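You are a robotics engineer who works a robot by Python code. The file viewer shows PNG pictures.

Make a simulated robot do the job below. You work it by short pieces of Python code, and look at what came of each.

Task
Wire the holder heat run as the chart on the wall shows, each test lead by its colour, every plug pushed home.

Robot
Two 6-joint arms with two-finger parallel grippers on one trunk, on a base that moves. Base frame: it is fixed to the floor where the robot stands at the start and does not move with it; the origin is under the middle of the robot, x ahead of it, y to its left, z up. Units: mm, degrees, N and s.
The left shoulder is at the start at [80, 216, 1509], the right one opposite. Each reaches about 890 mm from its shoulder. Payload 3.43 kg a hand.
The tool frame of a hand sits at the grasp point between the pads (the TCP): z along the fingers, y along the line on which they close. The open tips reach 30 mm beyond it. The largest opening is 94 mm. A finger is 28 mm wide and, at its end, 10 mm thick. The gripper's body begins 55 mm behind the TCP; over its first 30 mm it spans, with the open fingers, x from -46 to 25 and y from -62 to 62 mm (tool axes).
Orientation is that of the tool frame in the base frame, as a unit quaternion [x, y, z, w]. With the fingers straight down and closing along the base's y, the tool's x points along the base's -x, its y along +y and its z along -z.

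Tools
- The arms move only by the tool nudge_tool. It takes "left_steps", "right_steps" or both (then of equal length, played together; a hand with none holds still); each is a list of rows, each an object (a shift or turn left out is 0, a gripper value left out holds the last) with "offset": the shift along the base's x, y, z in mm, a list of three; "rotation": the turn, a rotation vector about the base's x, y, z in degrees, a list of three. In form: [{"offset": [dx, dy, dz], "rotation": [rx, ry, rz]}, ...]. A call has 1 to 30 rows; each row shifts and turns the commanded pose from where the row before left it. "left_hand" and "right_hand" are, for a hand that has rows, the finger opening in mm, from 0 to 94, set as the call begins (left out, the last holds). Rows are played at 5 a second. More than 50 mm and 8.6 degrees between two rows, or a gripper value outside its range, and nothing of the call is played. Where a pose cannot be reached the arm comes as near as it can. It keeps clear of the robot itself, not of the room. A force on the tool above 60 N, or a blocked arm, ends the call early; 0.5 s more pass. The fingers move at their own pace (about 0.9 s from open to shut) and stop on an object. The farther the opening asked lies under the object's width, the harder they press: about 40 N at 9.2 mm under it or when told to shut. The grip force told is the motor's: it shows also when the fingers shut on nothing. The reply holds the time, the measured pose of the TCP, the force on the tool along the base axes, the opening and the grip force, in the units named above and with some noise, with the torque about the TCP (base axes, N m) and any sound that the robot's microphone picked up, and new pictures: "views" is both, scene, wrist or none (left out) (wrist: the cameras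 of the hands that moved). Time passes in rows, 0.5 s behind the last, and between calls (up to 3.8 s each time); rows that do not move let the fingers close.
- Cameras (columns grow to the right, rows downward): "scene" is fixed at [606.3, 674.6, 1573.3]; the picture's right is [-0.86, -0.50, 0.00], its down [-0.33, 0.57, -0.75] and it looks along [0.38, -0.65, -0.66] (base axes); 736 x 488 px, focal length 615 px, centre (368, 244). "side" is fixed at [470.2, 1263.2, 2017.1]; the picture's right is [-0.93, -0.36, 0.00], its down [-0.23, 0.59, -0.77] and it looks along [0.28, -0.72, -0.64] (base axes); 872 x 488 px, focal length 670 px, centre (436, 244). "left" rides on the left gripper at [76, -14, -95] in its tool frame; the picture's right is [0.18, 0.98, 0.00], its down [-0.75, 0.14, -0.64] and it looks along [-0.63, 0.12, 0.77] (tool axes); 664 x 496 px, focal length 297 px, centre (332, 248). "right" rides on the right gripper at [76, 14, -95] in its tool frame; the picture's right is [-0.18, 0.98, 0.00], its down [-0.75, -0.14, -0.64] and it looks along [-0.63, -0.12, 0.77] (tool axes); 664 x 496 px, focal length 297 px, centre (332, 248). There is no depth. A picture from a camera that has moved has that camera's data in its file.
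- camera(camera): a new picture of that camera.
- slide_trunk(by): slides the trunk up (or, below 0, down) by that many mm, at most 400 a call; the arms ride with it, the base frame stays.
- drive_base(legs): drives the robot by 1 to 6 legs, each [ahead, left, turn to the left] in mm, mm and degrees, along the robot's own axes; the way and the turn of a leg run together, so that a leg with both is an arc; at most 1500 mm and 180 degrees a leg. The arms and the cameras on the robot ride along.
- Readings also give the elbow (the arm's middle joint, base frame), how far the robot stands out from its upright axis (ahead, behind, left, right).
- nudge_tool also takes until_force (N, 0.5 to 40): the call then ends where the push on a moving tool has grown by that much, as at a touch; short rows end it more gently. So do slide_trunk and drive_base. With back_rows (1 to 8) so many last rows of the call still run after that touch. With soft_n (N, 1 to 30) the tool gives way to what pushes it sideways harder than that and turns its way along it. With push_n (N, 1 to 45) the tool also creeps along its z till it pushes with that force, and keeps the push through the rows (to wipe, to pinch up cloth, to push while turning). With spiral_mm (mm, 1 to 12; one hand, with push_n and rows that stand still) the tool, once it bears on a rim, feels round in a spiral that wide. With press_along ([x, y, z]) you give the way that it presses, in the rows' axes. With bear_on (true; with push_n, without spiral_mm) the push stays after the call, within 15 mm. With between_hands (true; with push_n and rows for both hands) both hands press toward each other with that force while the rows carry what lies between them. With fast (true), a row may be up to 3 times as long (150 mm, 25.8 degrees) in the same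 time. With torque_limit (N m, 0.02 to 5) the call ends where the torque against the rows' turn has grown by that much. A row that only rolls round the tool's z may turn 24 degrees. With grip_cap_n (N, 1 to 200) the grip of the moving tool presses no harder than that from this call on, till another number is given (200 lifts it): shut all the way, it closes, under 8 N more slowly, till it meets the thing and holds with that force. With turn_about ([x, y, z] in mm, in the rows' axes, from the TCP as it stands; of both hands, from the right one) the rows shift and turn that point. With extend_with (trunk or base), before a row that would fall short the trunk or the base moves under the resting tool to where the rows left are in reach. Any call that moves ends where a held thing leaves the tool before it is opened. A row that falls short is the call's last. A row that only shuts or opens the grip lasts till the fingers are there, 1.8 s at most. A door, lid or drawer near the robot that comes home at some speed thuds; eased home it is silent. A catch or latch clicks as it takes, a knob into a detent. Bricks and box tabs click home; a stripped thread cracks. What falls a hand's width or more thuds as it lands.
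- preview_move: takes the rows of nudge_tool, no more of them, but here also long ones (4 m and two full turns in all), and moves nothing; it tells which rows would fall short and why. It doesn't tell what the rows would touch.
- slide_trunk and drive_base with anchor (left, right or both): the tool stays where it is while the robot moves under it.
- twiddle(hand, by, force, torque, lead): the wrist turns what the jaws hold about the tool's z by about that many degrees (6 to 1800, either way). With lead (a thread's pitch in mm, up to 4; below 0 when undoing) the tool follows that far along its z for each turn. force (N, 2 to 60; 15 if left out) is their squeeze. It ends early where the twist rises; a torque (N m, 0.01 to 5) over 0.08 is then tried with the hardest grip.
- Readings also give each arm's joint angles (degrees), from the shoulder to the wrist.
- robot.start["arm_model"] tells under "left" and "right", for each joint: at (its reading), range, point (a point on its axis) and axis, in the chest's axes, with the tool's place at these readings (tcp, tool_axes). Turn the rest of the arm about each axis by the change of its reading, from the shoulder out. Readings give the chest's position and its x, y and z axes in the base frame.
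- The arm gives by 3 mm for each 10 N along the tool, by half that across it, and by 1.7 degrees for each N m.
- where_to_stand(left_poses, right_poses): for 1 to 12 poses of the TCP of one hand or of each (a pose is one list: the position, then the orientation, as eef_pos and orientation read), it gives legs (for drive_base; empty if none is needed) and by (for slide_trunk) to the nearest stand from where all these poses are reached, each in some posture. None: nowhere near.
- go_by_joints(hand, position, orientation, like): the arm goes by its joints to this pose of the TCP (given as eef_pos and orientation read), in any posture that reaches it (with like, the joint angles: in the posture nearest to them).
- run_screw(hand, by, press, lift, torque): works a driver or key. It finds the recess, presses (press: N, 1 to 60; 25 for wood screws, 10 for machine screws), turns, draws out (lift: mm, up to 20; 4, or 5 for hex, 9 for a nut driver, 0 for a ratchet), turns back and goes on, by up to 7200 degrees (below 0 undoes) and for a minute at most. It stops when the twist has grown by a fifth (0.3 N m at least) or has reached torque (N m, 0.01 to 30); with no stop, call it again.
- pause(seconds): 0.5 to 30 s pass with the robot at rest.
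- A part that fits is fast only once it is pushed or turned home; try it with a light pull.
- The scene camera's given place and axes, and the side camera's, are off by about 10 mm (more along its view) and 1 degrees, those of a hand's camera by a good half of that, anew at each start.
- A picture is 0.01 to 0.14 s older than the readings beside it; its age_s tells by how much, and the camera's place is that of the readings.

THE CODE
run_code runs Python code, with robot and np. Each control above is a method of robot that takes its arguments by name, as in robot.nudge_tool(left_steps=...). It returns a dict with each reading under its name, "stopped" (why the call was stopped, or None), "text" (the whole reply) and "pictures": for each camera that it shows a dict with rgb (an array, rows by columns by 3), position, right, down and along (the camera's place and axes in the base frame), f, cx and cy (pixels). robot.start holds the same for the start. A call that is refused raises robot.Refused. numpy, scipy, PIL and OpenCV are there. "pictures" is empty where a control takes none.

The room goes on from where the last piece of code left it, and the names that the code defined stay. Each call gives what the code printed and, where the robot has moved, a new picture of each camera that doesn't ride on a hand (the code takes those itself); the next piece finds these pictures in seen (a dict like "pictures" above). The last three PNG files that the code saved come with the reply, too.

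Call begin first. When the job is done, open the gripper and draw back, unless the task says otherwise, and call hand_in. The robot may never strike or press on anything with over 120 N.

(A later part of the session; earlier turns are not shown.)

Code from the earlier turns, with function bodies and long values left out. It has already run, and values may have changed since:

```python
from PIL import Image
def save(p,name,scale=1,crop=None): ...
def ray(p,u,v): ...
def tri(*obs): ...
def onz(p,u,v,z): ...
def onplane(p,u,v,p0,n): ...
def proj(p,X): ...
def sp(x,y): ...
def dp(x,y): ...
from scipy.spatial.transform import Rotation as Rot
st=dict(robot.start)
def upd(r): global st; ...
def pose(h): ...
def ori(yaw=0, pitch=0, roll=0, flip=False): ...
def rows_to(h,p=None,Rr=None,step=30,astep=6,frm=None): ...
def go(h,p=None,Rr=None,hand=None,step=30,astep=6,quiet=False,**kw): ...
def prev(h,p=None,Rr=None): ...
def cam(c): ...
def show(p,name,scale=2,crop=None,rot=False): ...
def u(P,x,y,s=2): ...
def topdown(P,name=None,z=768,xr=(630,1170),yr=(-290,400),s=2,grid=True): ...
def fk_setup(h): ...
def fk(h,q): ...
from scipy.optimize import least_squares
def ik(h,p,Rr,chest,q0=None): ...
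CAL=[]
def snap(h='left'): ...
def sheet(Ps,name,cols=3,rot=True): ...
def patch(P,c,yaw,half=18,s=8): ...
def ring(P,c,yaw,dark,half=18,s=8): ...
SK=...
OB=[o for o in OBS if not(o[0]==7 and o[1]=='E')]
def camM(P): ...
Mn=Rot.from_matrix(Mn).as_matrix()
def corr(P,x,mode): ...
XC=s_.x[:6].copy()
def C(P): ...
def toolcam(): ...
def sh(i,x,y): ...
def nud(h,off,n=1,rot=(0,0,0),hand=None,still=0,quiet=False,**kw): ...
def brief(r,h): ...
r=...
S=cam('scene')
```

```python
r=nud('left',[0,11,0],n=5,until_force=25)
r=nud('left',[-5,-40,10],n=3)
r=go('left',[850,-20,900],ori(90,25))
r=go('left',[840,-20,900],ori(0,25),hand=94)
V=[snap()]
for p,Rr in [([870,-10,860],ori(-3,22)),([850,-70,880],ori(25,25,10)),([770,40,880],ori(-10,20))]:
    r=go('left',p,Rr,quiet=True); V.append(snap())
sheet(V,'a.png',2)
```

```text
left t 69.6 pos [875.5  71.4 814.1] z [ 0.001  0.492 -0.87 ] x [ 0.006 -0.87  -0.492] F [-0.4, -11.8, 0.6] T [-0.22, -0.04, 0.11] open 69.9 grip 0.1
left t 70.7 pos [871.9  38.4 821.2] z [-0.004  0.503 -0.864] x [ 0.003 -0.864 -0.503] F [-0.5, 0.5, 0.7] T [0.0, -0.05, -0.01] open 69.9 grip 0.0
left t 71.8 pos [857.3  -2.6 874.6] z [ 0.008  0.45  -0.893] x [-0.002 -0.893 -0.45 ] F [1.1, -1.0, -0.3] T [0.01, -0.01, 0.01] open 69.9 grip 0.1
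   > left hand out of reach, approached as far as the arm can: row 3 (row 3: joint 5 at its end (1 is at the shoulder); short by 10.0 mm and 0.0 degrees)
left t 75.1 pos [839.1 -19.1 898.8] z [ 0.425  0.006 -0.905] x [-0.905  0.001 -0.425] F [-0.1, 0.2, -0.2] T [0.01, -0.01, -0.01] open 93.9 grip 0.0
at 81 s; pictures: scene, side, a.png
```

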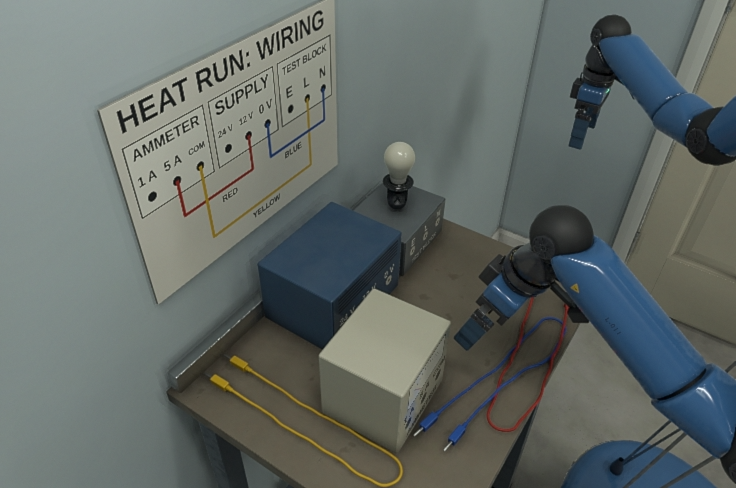

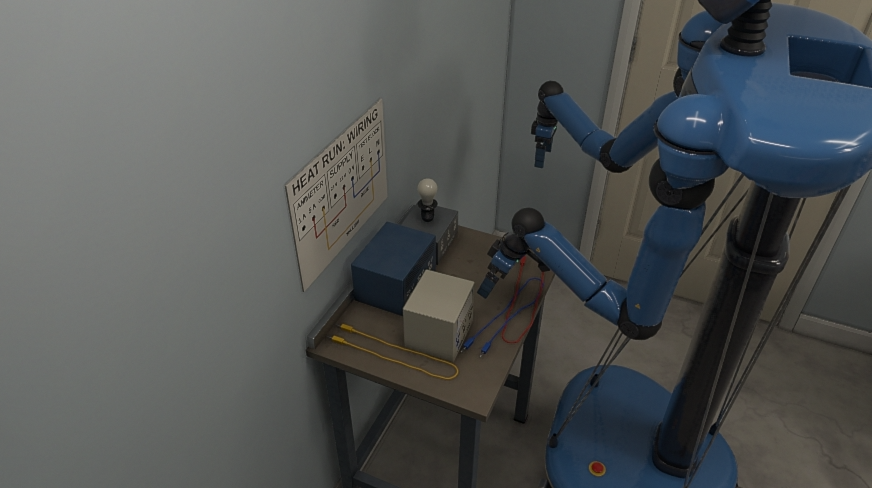

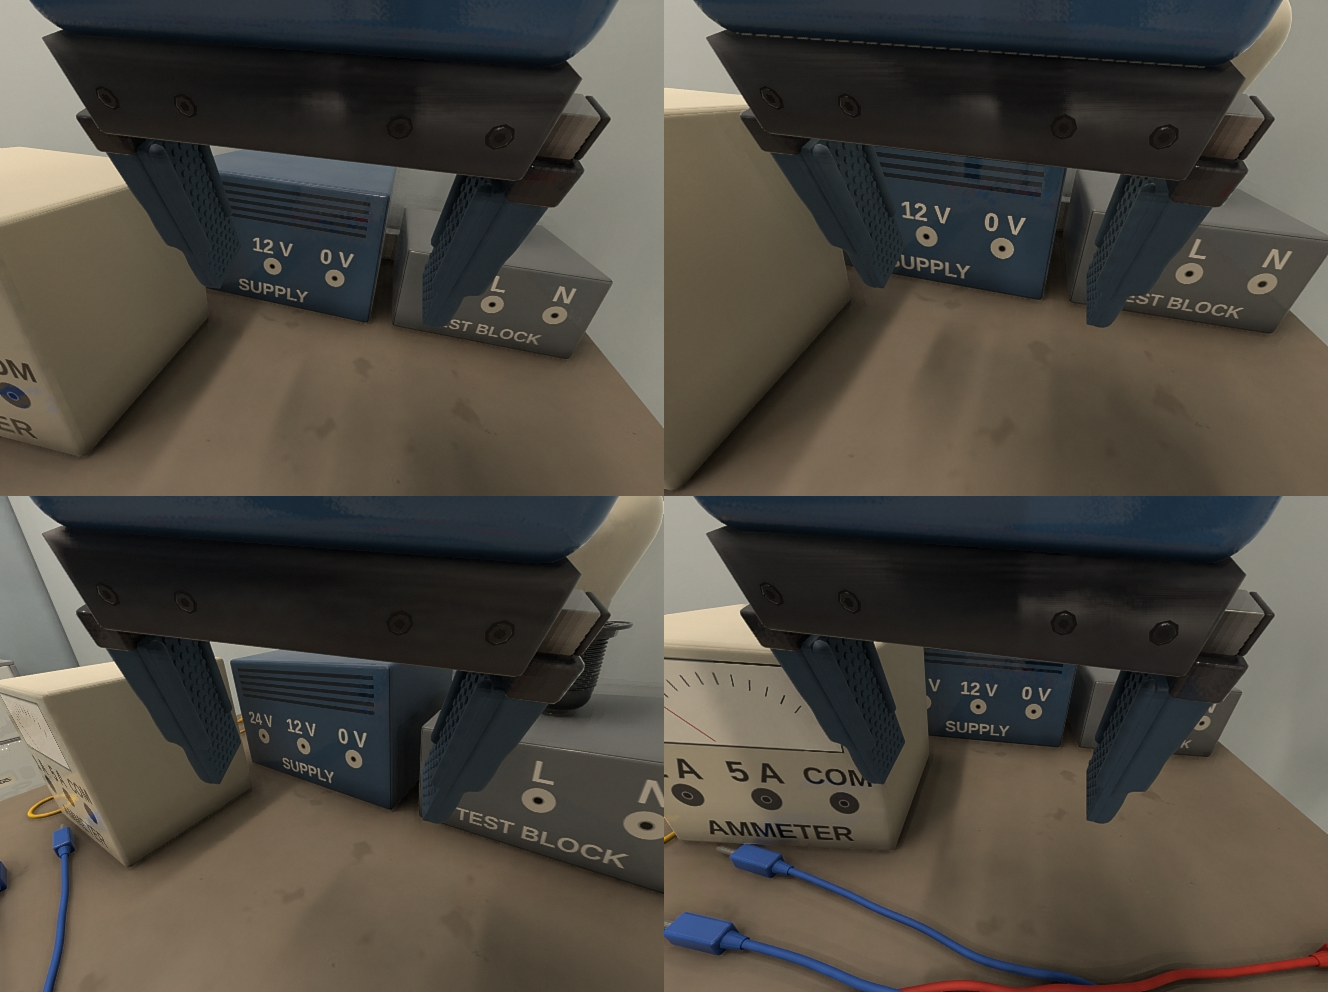

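```python
SK2={'s24':([973,113.7,807.5],-3,False),'s12':([971,52,807.5],-3,False),'s0':([969,-10,807.5],-3,False),'E':([967.5,-100,807],-3,False),'L':([965.2,-150.3,807.4],-3,False),'N':([964,-200.5,807],-3,False),
'b_a1':([815,223,807.5],0,True),'b_a5':([815,175,807.5],0,True),'b_com':([815,127,807.5],0,True)}
n0=len(CAL);ALL=CAL+V;OB2=list(OB)
for i,P in enumerate(V):
    for k,(c,yw,dk) in SK2.items():
        o,im=ring(C(P),c,yw,dk)
        if o: OB2.append((n0+i,k,o[0],o[1])); print(i,k,o[0].round(1),round(o[1],1))
SKa={**SK,**SK2}
cnt={k:sum(o[1]==k for o in OB2) for k in SKa}
keys=[k for k in SKa if cnt[k]>=2];OB3=[o for o in OB2 if o[1] in keys]
def f(x):
    nP=len(ALL);X=x[6:6+3*len(keys)].reshape(-1,3);dP=x[6+3*len(keys):].reshape(-1,6)
    Cs=[]
    for P,d in zip(ALL,dP):
        Q=dict(P);Q['tcp']=P['tcp']+d[:3];Q['R']=Rot.from_rotvec(d[3:],degrees=True)*P['R'];Cs.append(corr(Q,x,'tcp'))
    return np.concatenate([(proj(Cs[i],X[keys.index(k)])-uv)/.2 for i,k,uv,_ in OB3]+[x[:3]/4,x[3:6]/.6,(dP/[.5,.5,.5,.07,.07,.07]).ravel()])
x0=np.r_[XC,np.concatenate([SKa[k][0] for k in keys]),np.zeros(6*len(ALL))]
s2=least_squares(f,x0)
print(np.sqrt(np.mean(s2.fun[:2*len(OB3)]**2))*.2,s2.x[:6].round(2),(Mn@s2.x[:3]).round(2))
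for k,X in zip(keys,s2.x[6:6+3*len(keys)].reshape(-1,3)): print(k,X.round(1),cnt[k])
print(s2.x[6+3*len(keys):].reshape(-1,6).round(2))
```

```text
0 s12 [391.5 229.7] 9.2
0 s0 [329.2 217.6] 9.3
0 L [171.8 191.5] 9.1
0 N [109.4 180.6] 9.1
1 s12 [401.3 259.5] 9.3
1 s0 [325.8 247.5] 9.4
1 L [138.8 222.3] 9.1
1 N [ 65.9 212. ] 9.0
2 s24 [399.9 256. ] 9.0
2 s12 [360.4 245.8] 9.2
2 s0 [310.3 232.9] 9.3
2 L [125.7 191.4] 9.2
3 s12 [349.7 285.3] 9.2
3 s0 [294.3 280.4] 9.3
3 b_a5 [561.1 193. ] 9.5
3 b_com [491.9 214.7] 6.5
0.052012623610634745 [-3.99 -2.78 -1.15  0.1  -0.09 -0.29] [ 2.08 -4.45  0.9 ]
a1 [803.7  53.9 806.5] 7
a5 [804.    5.9 806.6] 7
com [804.4 -42.1 806.6] 7
s24 [973.3 112.6 806.8] 3
E [ 965.9 -100.9  806.7] 3
L [ 964.1 -150.8  806.7] 8
N [ 962.6 -200.7  806.7] 9
s12 [969.2  50.6 806.8] 4
s0 [965.6 -11.2 806.7] 4
[[-0.06 -0.33  0.04 -0.02  0.   -0.05]
 [-0.09 -0.48 -0.1  -0.02  0.   -0.  ]
 [-0.31 -0.49  0.01 -0.01  0.   -0.02]
 [ 0.07  0.16 -0.25  0.    0.03  0.01]
 [-0.2  -0.12  0.05 -0.01 -0.02  0.02]
 [ 0.27 -0.07  0.13 -0.   -0.02 -0.02]
 [ 0.42  0.54 -0.3   0.02  0.02  0.01]
 [-0.46 -0.32 -0.83 -0.01  0.04 -0.01]
 [-0.04  0.15  0.78  0.   -0.05  0.  ]
 [-0.43  0.11  0.15  0.01  0.02 -0.03]
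 [ 0.18  0.11 -0.58 -0.04  0.02  0.06]
 [ 0.51 -0.04  0.22  0.07 -0.02 -0.04]
 [ 0.01  0.21  0.26  0.   -0.01  0.02]
 [ 0.14  0.58  0.43  0.01 -0.03  0.04]]
at 81 s; pictures: none, as the robot has not moved
```

```python
XC=s2.x[:6].copy();TC=toolcam();SKfit=dict(zip(keys,s2.x[6:6+3*len(keys)].reshape(-1,3)))
r=go('left',[735,40,880],ori(0,20),hand=34)
r=upd(robot.slide_trunk(by=55)); print(r['chest position'])
prev('left',[738,165,850],ori(83,20))
r=go('left',[725,100,900],ori(83,20))
r=go('left',[738,165,850],ori(83,20))
P=snap();show(P,'a.png',2,rot=True)
a=topdown(C(P),None,z=771,xr=(700,820),yr=(120,240),s=6)
b=topdown(C(CAL[3]),None,z=771,xr=(700,820),yr=(120,240),s=6)
Image.fromarray(np.hstack([a,b])).save('b.png')
```

```text
left t 82.3 pos [734.9  41.6 881.5] z [ 0.347 -0.002 -0.938] x [-0.938 -0.    -0.347] F [0.4, 1.3, -0.4] T [0.0, -0.01, -0.01] open 33.7 grip 0.0
[329.0, -71.1, 1378.3]
every row is in reach
left t 86.7 pos [724.7  99.4 902.1] z [ 0.042  0.341 -0.939] x [-0.11  -0.933 -0.343] F [-0.6, -0.4, 0.0] T [-0.03, -0.04, 0.02] open 33.7 grip 0.1
left t 87.8 pos [738.7 163.3 849.4] z [ 0.038  0.335 -0.941] x [-0.118 -0.934 -0.337] F [-0.2, -0.5, 0.3] T [0.01, 0.01, -0.02] open 33.7 grip 0.0
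at 88 s; pictures: scene, side, a.png, b.png
```

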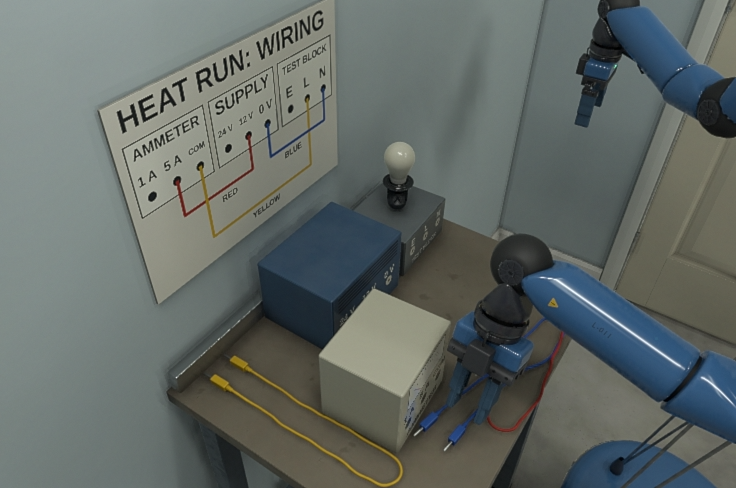

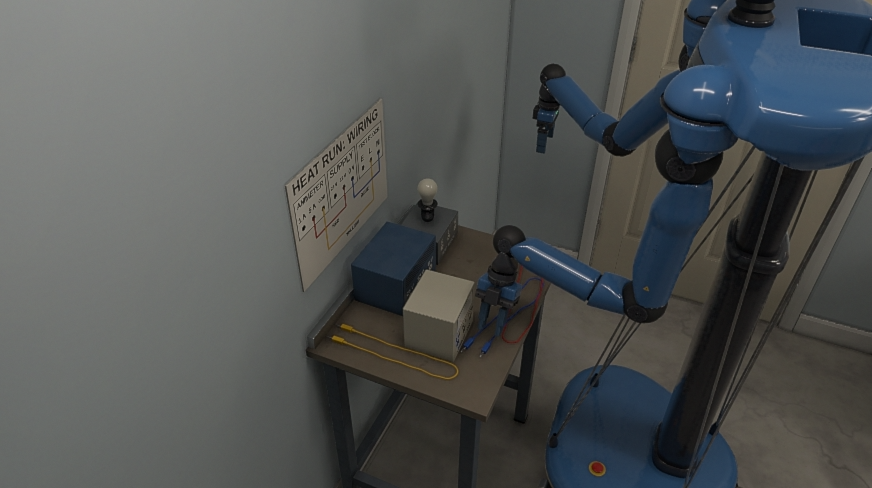

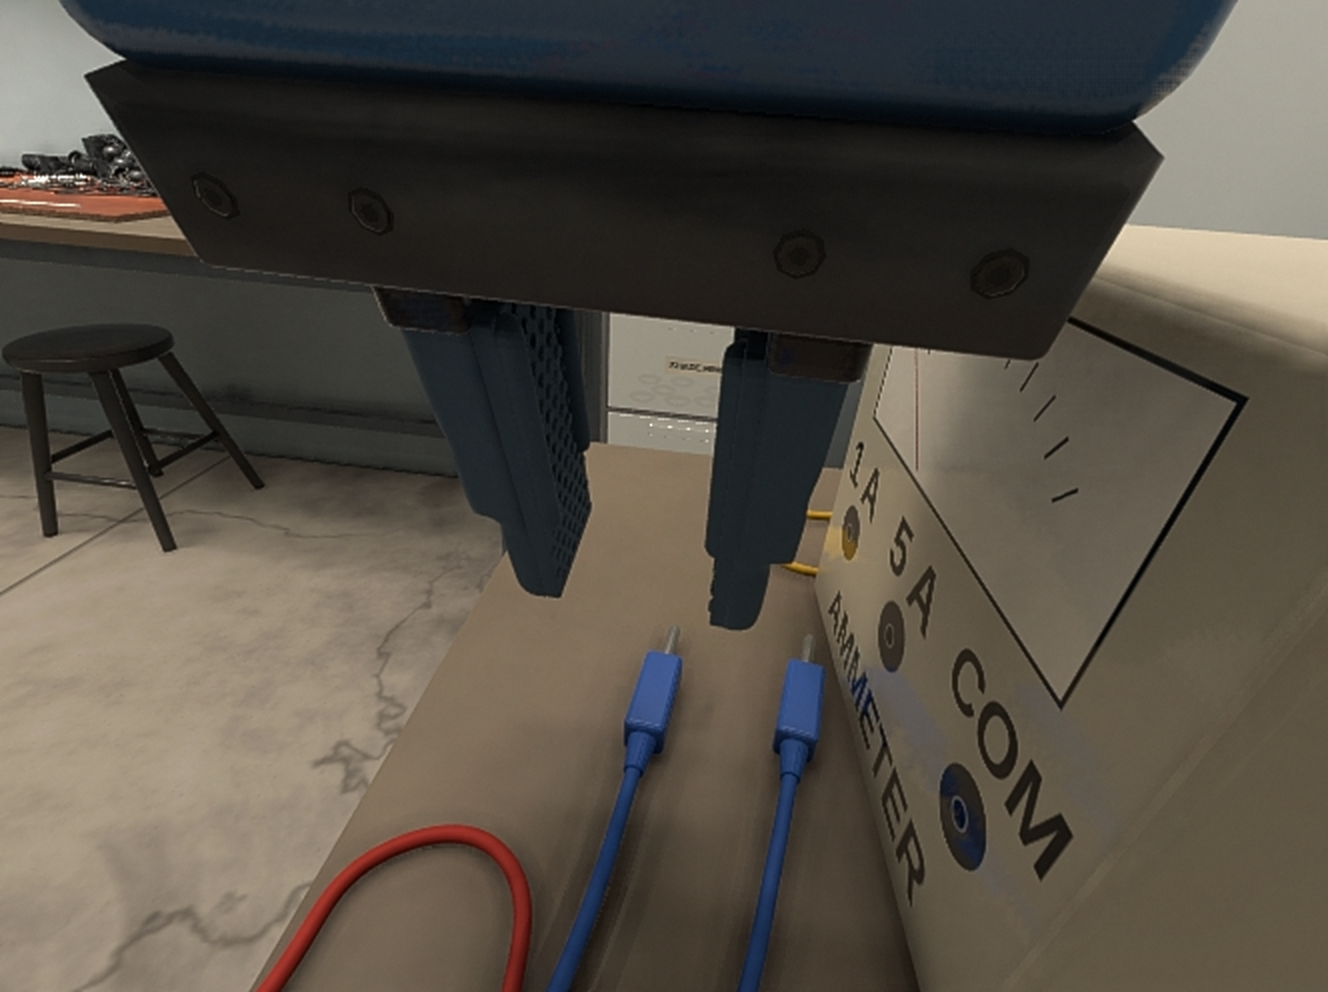

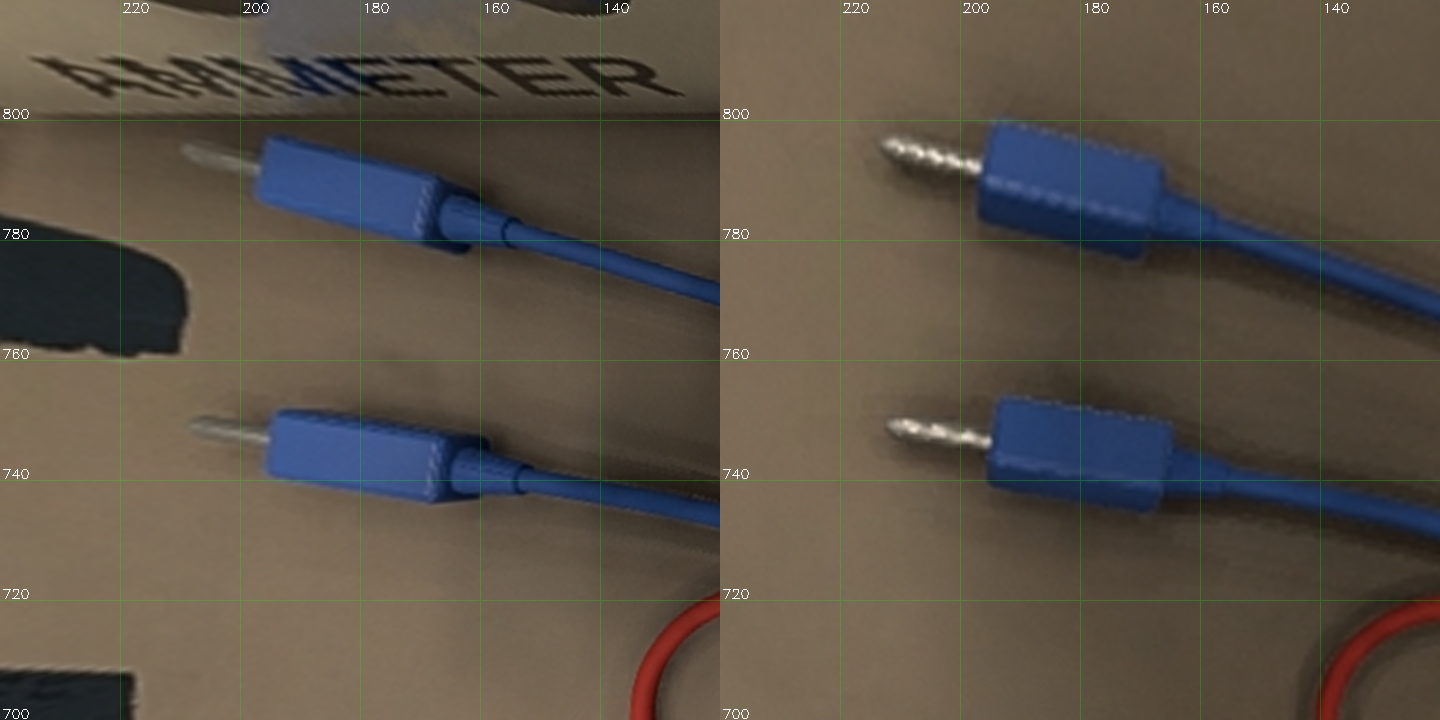

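```python
def td2(Pc,x,y,z): 
    uv=proj(Pc,[x,y,z]);return (Pc,uv[0],uv[1])
A_,B_=C(P),C(CAL[3])
def g(px,py,off=0): return (820-py/6,240-(px-off)/6,771)
print(tri(td2(A_,*g(188,426)),td2(B_,*g(887,425,720))))
print(tri(td2(A_,*g(180,150)),td2(B_,*g(880,144,720))))
print(tri(td2(A_,*g(524,480)),td2(B_,*g(1228,479,720))))
Image.fromarray(np.hstack([topdown(A_,None,z=768.5,xr=(720,770),yr=(140,230),s=10),topdown(B_,None,z=768.5,xr=(720,770),yr=(140,230),s=10)])).save('b.png')
```

```text
(array([749.7, 212. , 768.4]), [0.7, 0.7])
(array([796.6, 213.2, 768.6]), [0.8, 0.8])
(array([740.5, 154.6, 768.7]), [0.6, 0.6])
at 88 s; pictures: b.png
```

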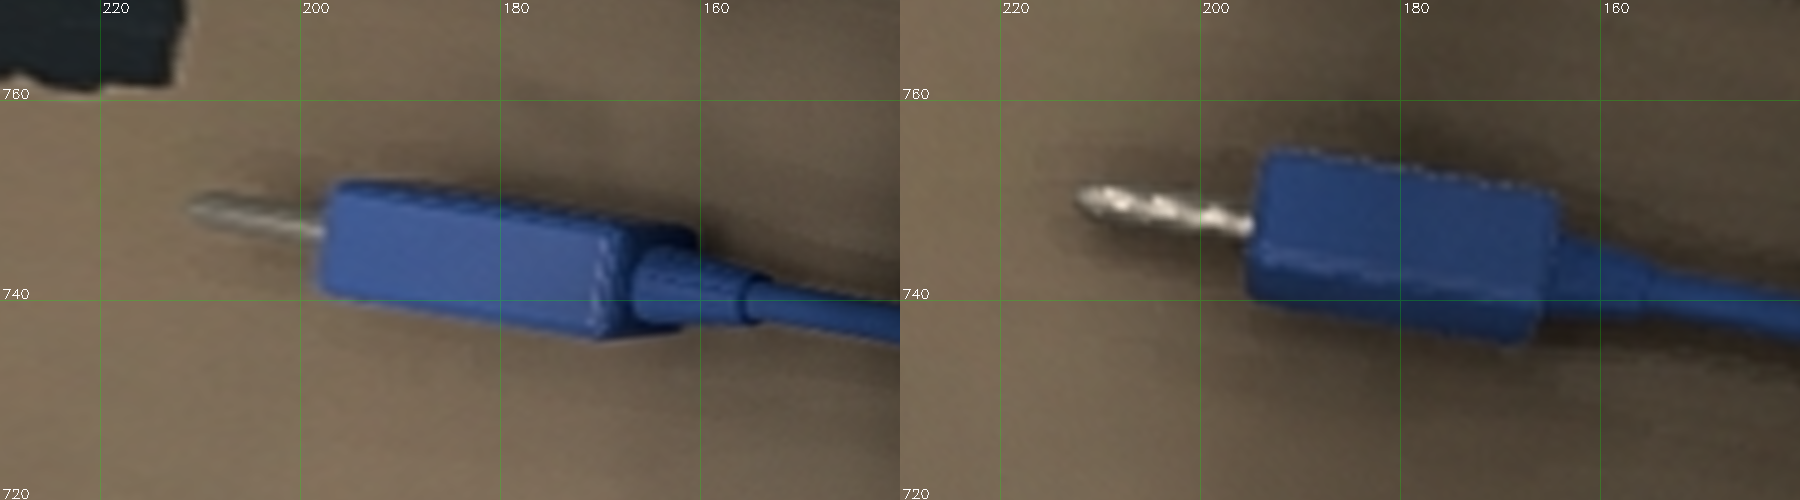

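```python
r=go('left',[742.7,167.3,808],ori(81,20),hand=28,step=10,until_force=5)
r=go('left',[742.7,167.3,806],ori(81,20))
r=nud('left',[0,0,-18],n=12,until_force=2.5)
P=snap();show(P,'a.png',2,rot=True)
```

```text
left t 90.5 pos [742.4 169.3 808.8] z [ 0.055  0.339 -0.939] x [-0.148 -0.927 -0.344] F [1.0, 0.2, 0.0] T [0.06, 0.02, -0.01] open 27.5 grip 0.1
left t 91.1 pos [742.1 167.9 805.3] z [ 0.056  0.341 -0.939] x [-0.147 -0.927 -0.345] F [0.8, 0.0, -0.2] T [-0.01, 0.02, 0.02] open 27.5 grip 0.0
left t 93.5 pos [741.3 167.1 793.4] z [ 0.054  0.341 -0.939] x [-0.148 -0.927 -0.345] F [-0.9, 0.1, 0.7] T [0.02, 0.02, -0.04] open 27.8 grip 0.4
   > stopped in row 10 (left hand): the force on the tool changed by as much as was asked; the commanded pose now lies on the row's line, as far along as the tool got
at 94 s; pictures: scene, side, a.png
```

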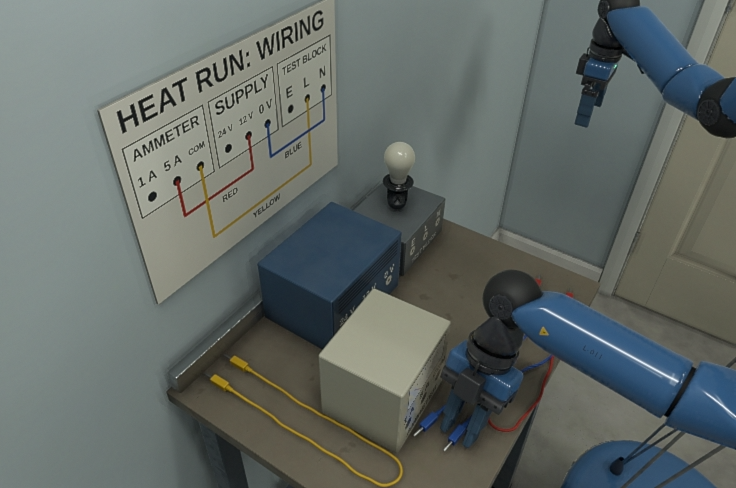

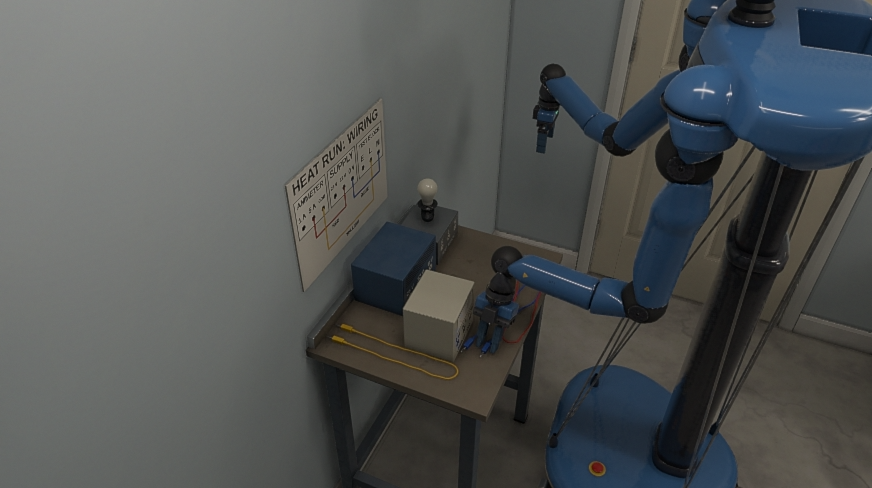

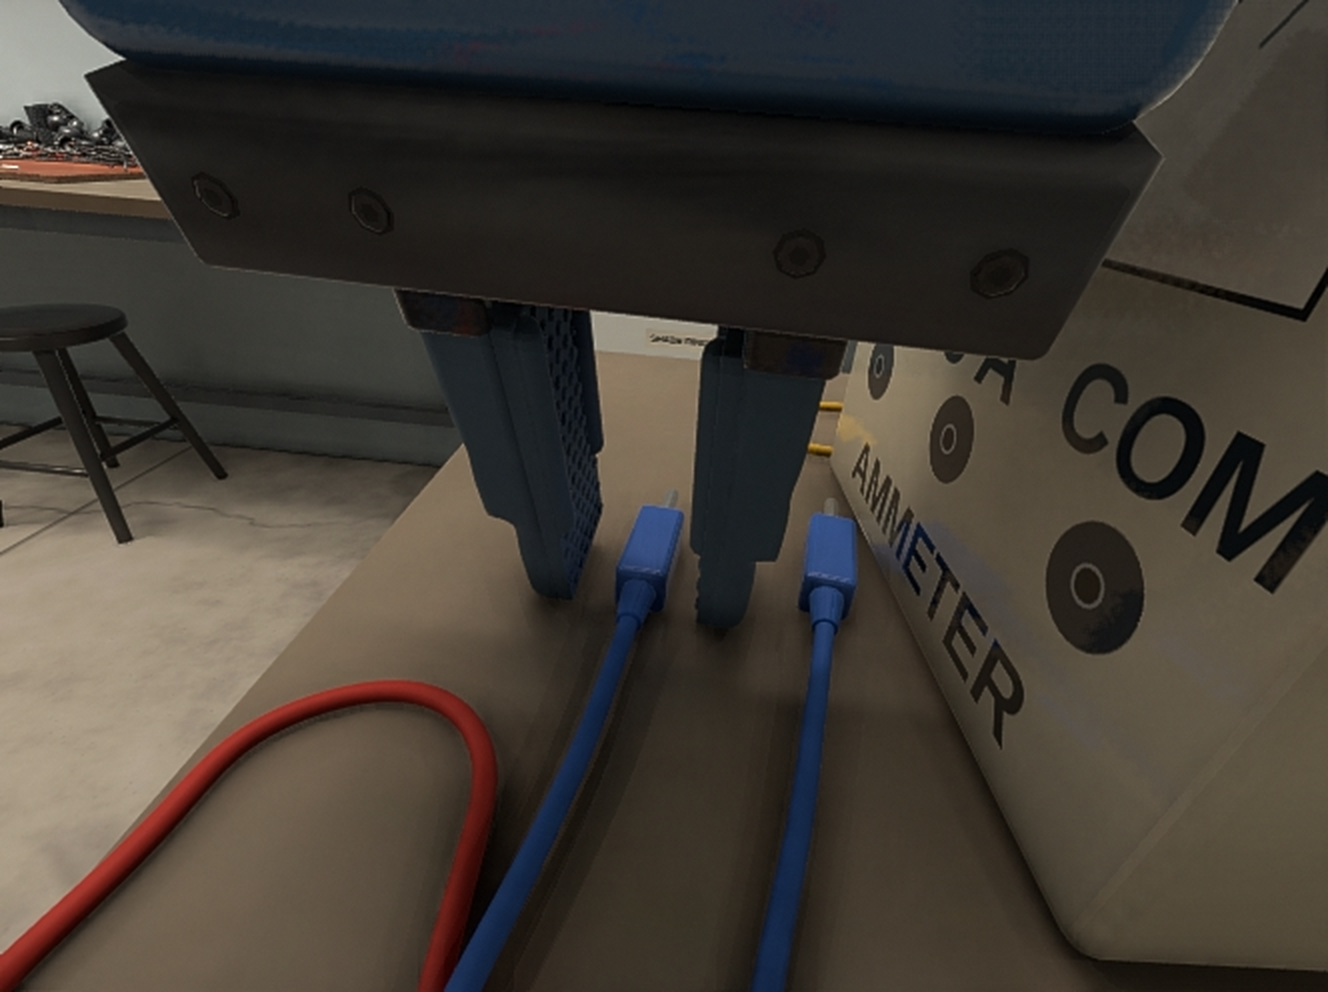

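```python
r=nud('left',[0.8,0,0.4])
r=nud('left',[0,0,0],hand=0,still=3)
Pg=snap()
r=nud('left',[0,0,25],n=3)
P=snap()
def zoom(Ps,name,box=(270,200,390,330),s=6):
    ims=[np.array(Image.fromarray(np.rot90(P['rgb'],2)).crop(box).resize(((box[2]-box[0])*s,(box[3]-box[1])*s),Image.BICUBIC)) for P in Ps]
    Image.fromarray(np.hstack(ims)).save(name)
zoom([Pg,P],'a.png')
S=cam('scene');save(S,'s.png',6,(400,380,540,480))
```

```text
left t 94.7 pos [742.7 166.8 793.2] z [ 0.054  0.341 -0.939] x [-0.148 -0.927 -0.345] F [-1.2, 0.8, 0.9] T [0.03, 0.06, -0.01] open 27.8 grip 0.0
left t 96.8 pos [742.6 167.3 793.2] z [ 0.054  0.341 -0.939] x [-0.148 -0.927 -0.345] F [0.0, -0.7, 1.2] T [-0.05, 0.0, 0.05] open 11.0 grip 40.2
   > left_mean force: [0.01, -0.04, 0.93]
   > right_mean force: [-0.14, -0.16, 0.01]
left t 98.3 pos [742.7 166.9 817. ] z [ 0.055  0.339 -0.939] x [-0.148 -0.927 -0.344] F [0.1, 0.1, 0.3] T [0.01, 0.01, -0.02] open 11.0 grip 39.9
at 99 s; pictures: scene, side, a.png, s.png
```

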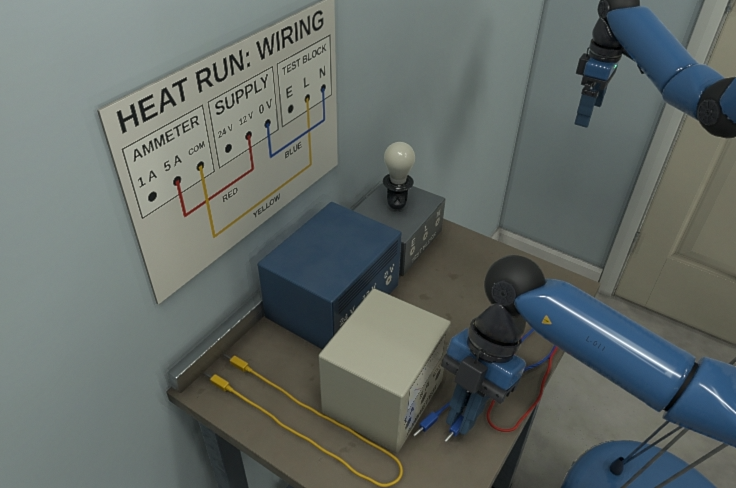

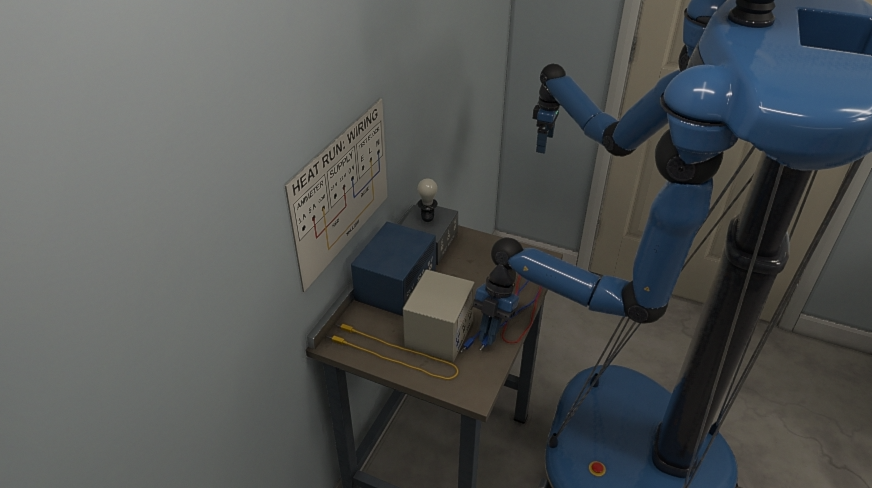

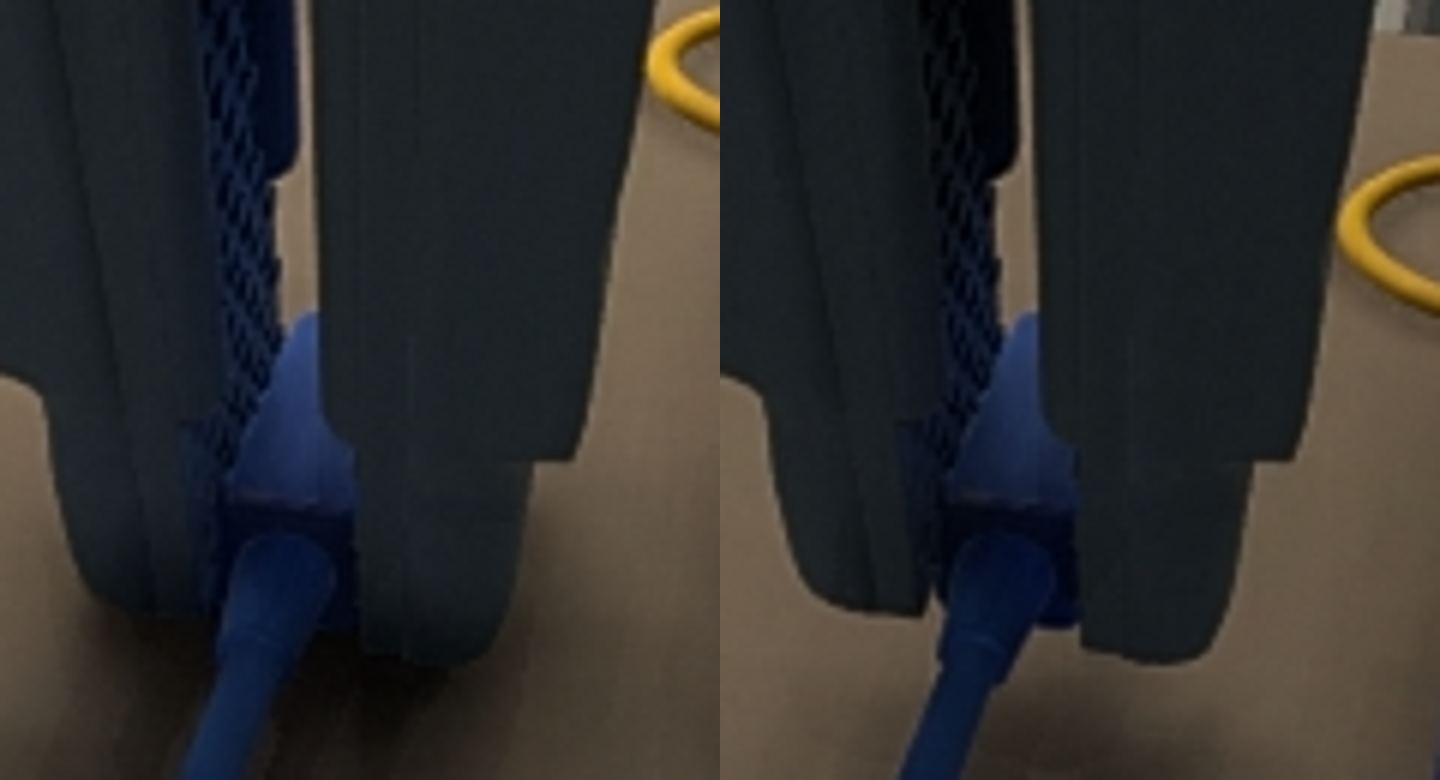

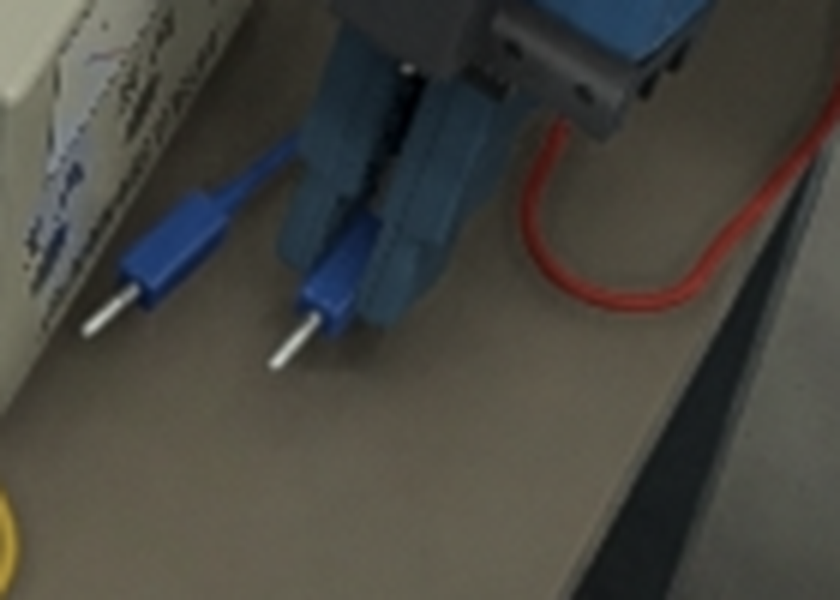

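```python
def tipframe(Pg,tipw):  # pin tip in the tool frame
    t=Pg['R'].inv().apply(np.array(tipw)-Pg['tcp']);print('tip in tool',t.round(1));t[1]=0;return t
tipT=tipframe(Pg,[749.7,212,768.5])
def pre(sock,yaw,gap,pitch=20,roll=0,dy=0,dz=0):
    Rr=ori(yaw,pitch,roll);d=np.array([np.cos(np.radians(yaw)),np.sin(np.radians(yaw)),0]);e=np.array([-d[1],d[0],0])
    return np.array(sock)-gap*d+dy*e+[0,0,dz]-Rr.apply(tipT),Rr
def tipw():
    p,q=pose('left');return p+q.apply(tipT)
def rel(sock,yaw):
    return Rot.from_euler('z',-yaw,degrees=True).apply(tipw()-np.array(sock)).round(1)
r=go('left',[738,130,865],ori(81,20),step=15)
r=go('left',[745,30,875],ori(45,20),step=15,astep=4)
r=go('left',[800,-5,860],ori(-3.5,20),step=15,astep=4)
r=go('left',*pre(SKfit['s0'],-3.5,25),step=12,until_force=6)
P=snap();show(P,'a.png',2,rot=True);print(rel(SKfit['s0'],-3.5))
```

```text
tip in tool [-34.    0.   38.8]
left t 100.2 pos [737.7 129.8 866.7] z [ 0.054  0.341 -0.939] x [-0.148 -0.927 -0.345] F [1.1, 0.2, -0.3] T [0.0, 0.01, -0.01] open 10.8 grip 40.2
left t 102.5 pos [746.   31.  873.2] z [ 0.239  0.231 -0.943] x [-0.667 -0.667 -0.333] F [-0.5, -0.3, 0.1] T [-0.01, 0.0, 0.02] open 10.8 grip 39.5
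left t 105.4 pos [799.1  -5.3 859.6] z [ 0.346 -0.018 -0.938] x [-0.936  0.054 -0.347] F [0.0, 0.2, -0.8] T [-0.03, -0.02, 0.03] open 10.9 grip 39.9
left t 110.0 pos [895.9  -7.5 831.4] z [ 0.346 -0.017 -0.938] x [-0.937  0.052 -0.347] F [-0.4, 0.8, -0.5] T [-0.02, 0.02, -0.02] open 10.7 grip 40.1
[-24.7  -0.5   0.9]
at 110 s; pictures: scene, side, a.png
```

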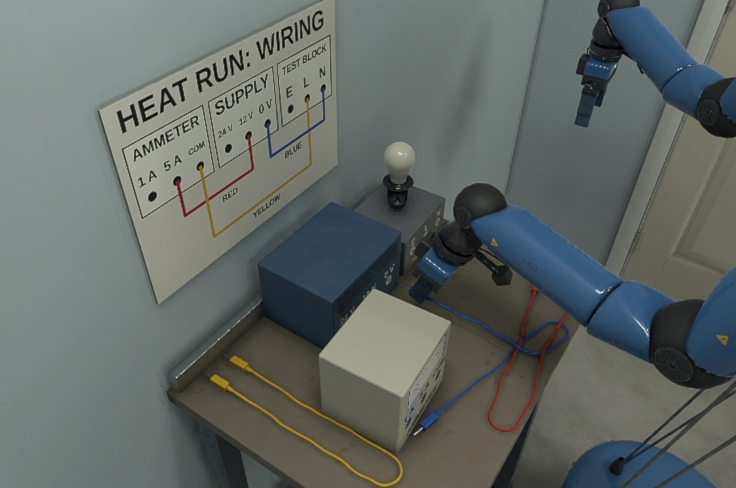

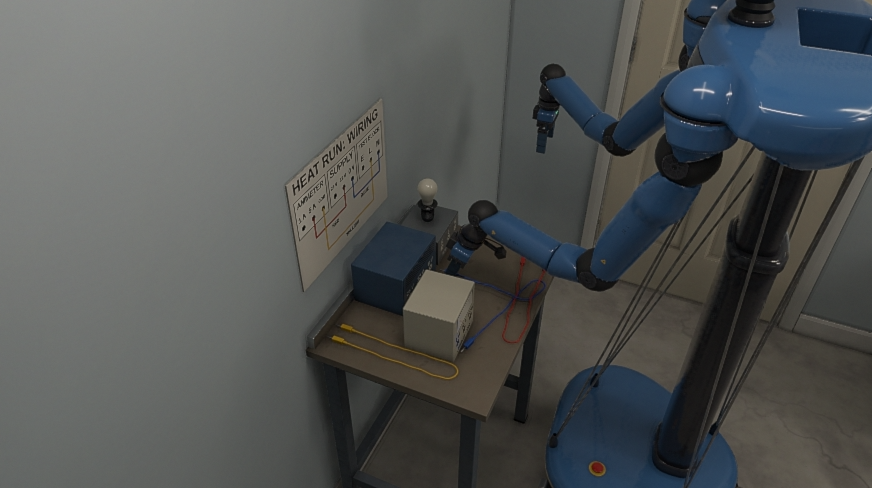

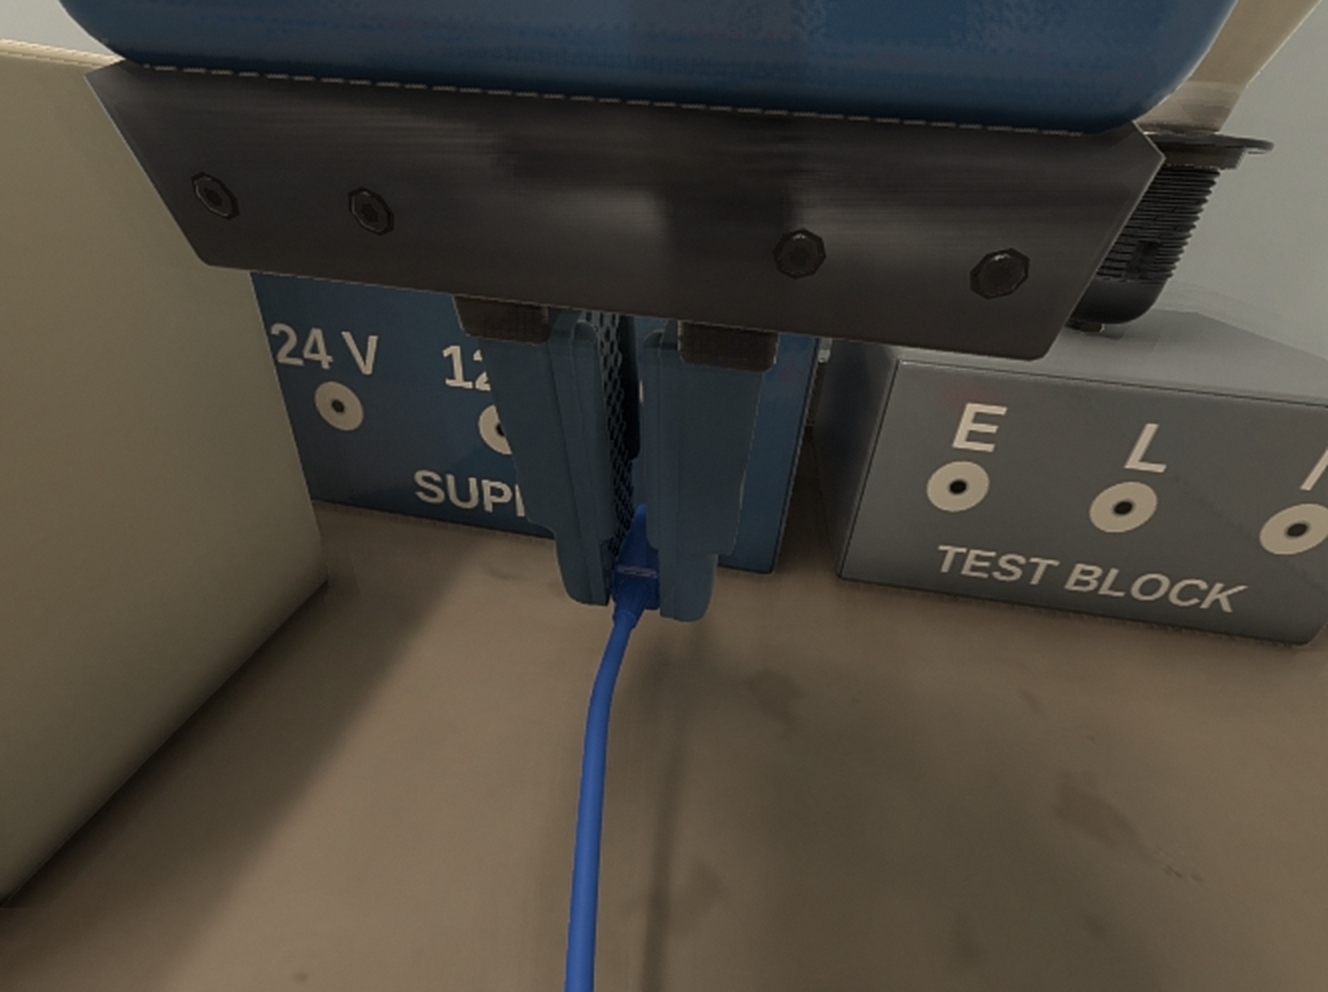

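```python
YAW={'s24':-3.5,'s12':-3.5,'s0':-3.5,'E':-1.9,'L':-1.9,'N':-1.9}
def refine(P,ks=None,dark=False,verbose=True):
    Pc=C(P);obs=[]
    for k in (ks or YAW):
        uv=proj(Pc,SKfit[k])
        if not(15<uv[0]<650 and 15<uv[1]<480): continue
        o,im=ring(Pc,SKfit[k],YAW[k],k.startswith('a') or k=='com')
        if o and 8.85<o[1]<9.5: obs.append((k,o[0]))
    def mk(d):
        Q=dict(P);Q['tcp']=P['tcp']+d[:3];Q['R']=Rot.from_rotvec(d[3:],degrees=True)*P['R'];return Q
    if not obs: print('no rings');return P
    s=least_squares(lambda d:np.concatenate([(proj(C(mk(d)),SKfit[k])-uv)/.2 for k,uv in obs]+[d/[.8,.8,.8,.08,.08,.08]]),np.zeros(6))
    if verbose: print('rings',[k for k,_ in obs],'corr',s.x.round(2),'res',(np.abs(s.fun[:2*len(obs)]).max()*.2).round(2))
    return mk(s.x)
def relP(P,k):
    return Rot.from_euler('z',-YAW[k],degrees=True).apply(P['tcp']+P['R'].apply(tipT)-SKfit[k]).round(2)
def sv(k,v): return Rot.from_euler('z',YAW[k],degrees=True).apply(v)
e=relP(refine(P),'s0');print(e)
r=nud('left',sv('s0',[-5-e[0],-e[1],-e[2]]),n=5,until_force=4)
P=snap();e=relP(refine(P),'s0');print(e,relP(P,'s0'))
zoom([Pg,P],'a.png')
```

```text
rings ['s24', 'E', 'L'] corr [-0.8  -0.63  0.15  0.02  0.   -0.03] res 0.09
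[-25.42  -1.2    1.01]
left t 111.9 pos [916.1  -8.  831. ] z [ 0.346 -0.018 -0.938] x [-0.936  0.054 -0.347] F [-0.5, -0.4, -0.4] T [-0.03, 0.0, 0.0] open 10.7 grip 40.5
rings ['s24', 's12', 'E', 'L'] corr [-0.29  0.24  0.24  0.   -0.   -0.04] res 0.14
[-4.58  0.74  0.21] [-4.28  0.55 -0.04]
at 112 s; pictures: scene, side, a.png
```

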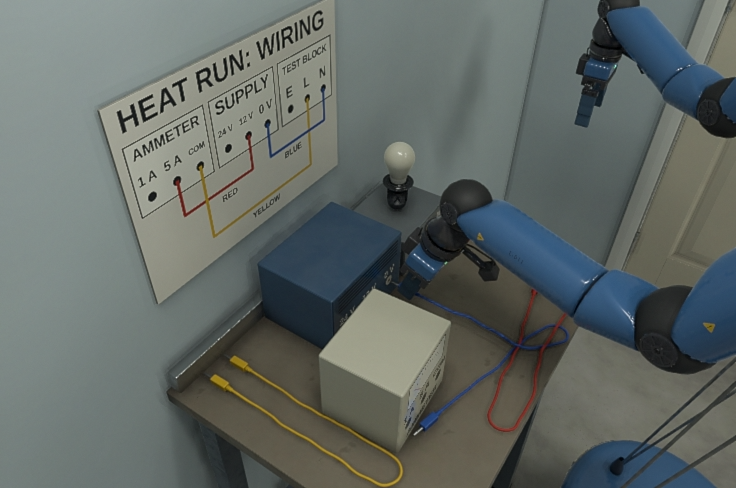

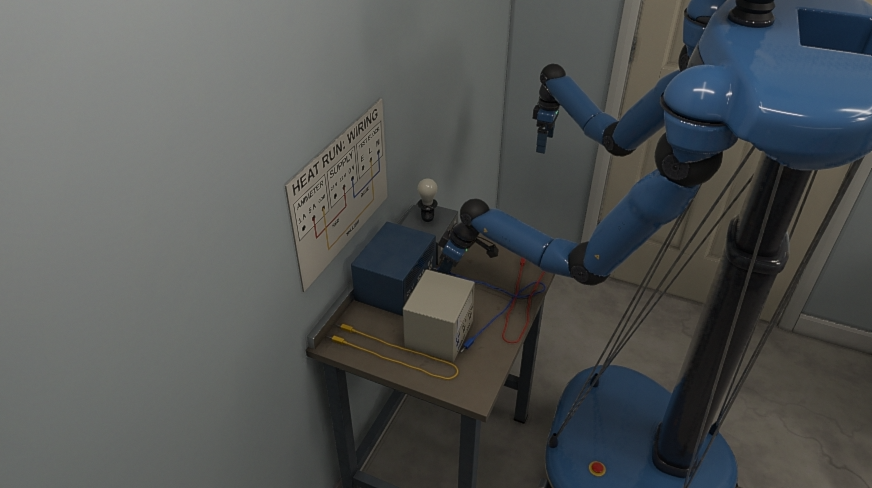

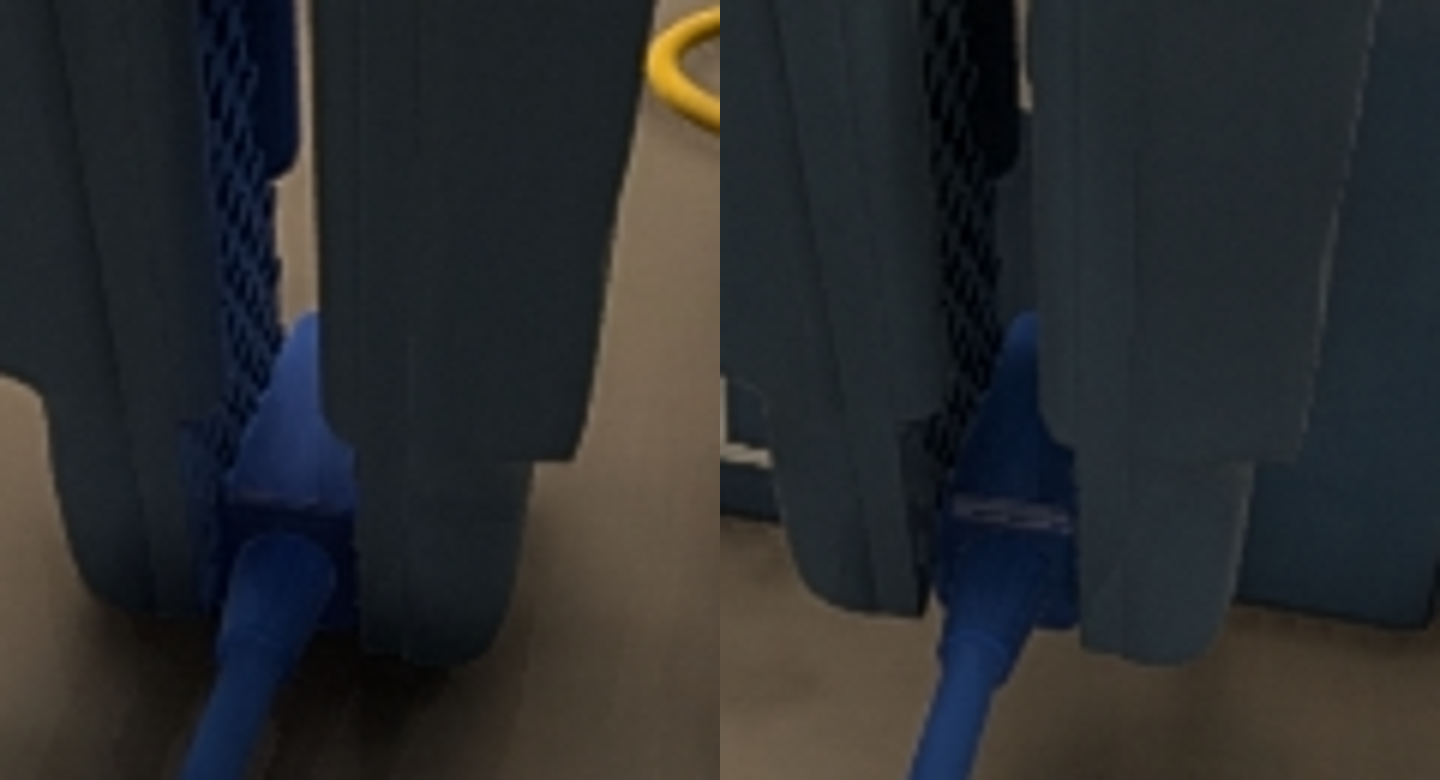

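```python
r=nud('left',sv('s0',[1,-0.6,-0.1]))
r=nud('left',sv('s0',[12,0,0]),n=12,until_force=4)
P=snap();e=relP(refine(P),'s0');print(e,relP(P,'s0'),st['left_mean force'])
```

```text
left t 112.9 pos [916.4  -8.4 830. ] z [ 0.346 -0.017 -0.938] x [-0.937  0.052 -0.347] F [-0.2, 0.6, -1.3] T [0.02, 0.01, 0.0] open 10.7 grip 39.6
left t 116.0 pos [926.3  -9.6 832.2] z [ 0.344 -0.017 -0.939] x [-0.937  0.052 -0.345] F [-0.8, 0.8, 1.6] T [0.0, -0.05, 0.05] open 10.7 grip 39.7
   > stopped in row 12 (left hand): the force on the tool changed by as much as was asked; the commanded pose now lies on the row's line, as far along as the tool got
rings ['s24', 's12', 'E', 'L'] corr [-0.23  0.18  0.08  0.03 -0.   -0.05] res 0.12
[ 5.71 -0.28  0.85] [ 5.95 -0.43  0.77] [-1.24, 0.12, 0.64]
at 116 s; pictures: scene, side
```

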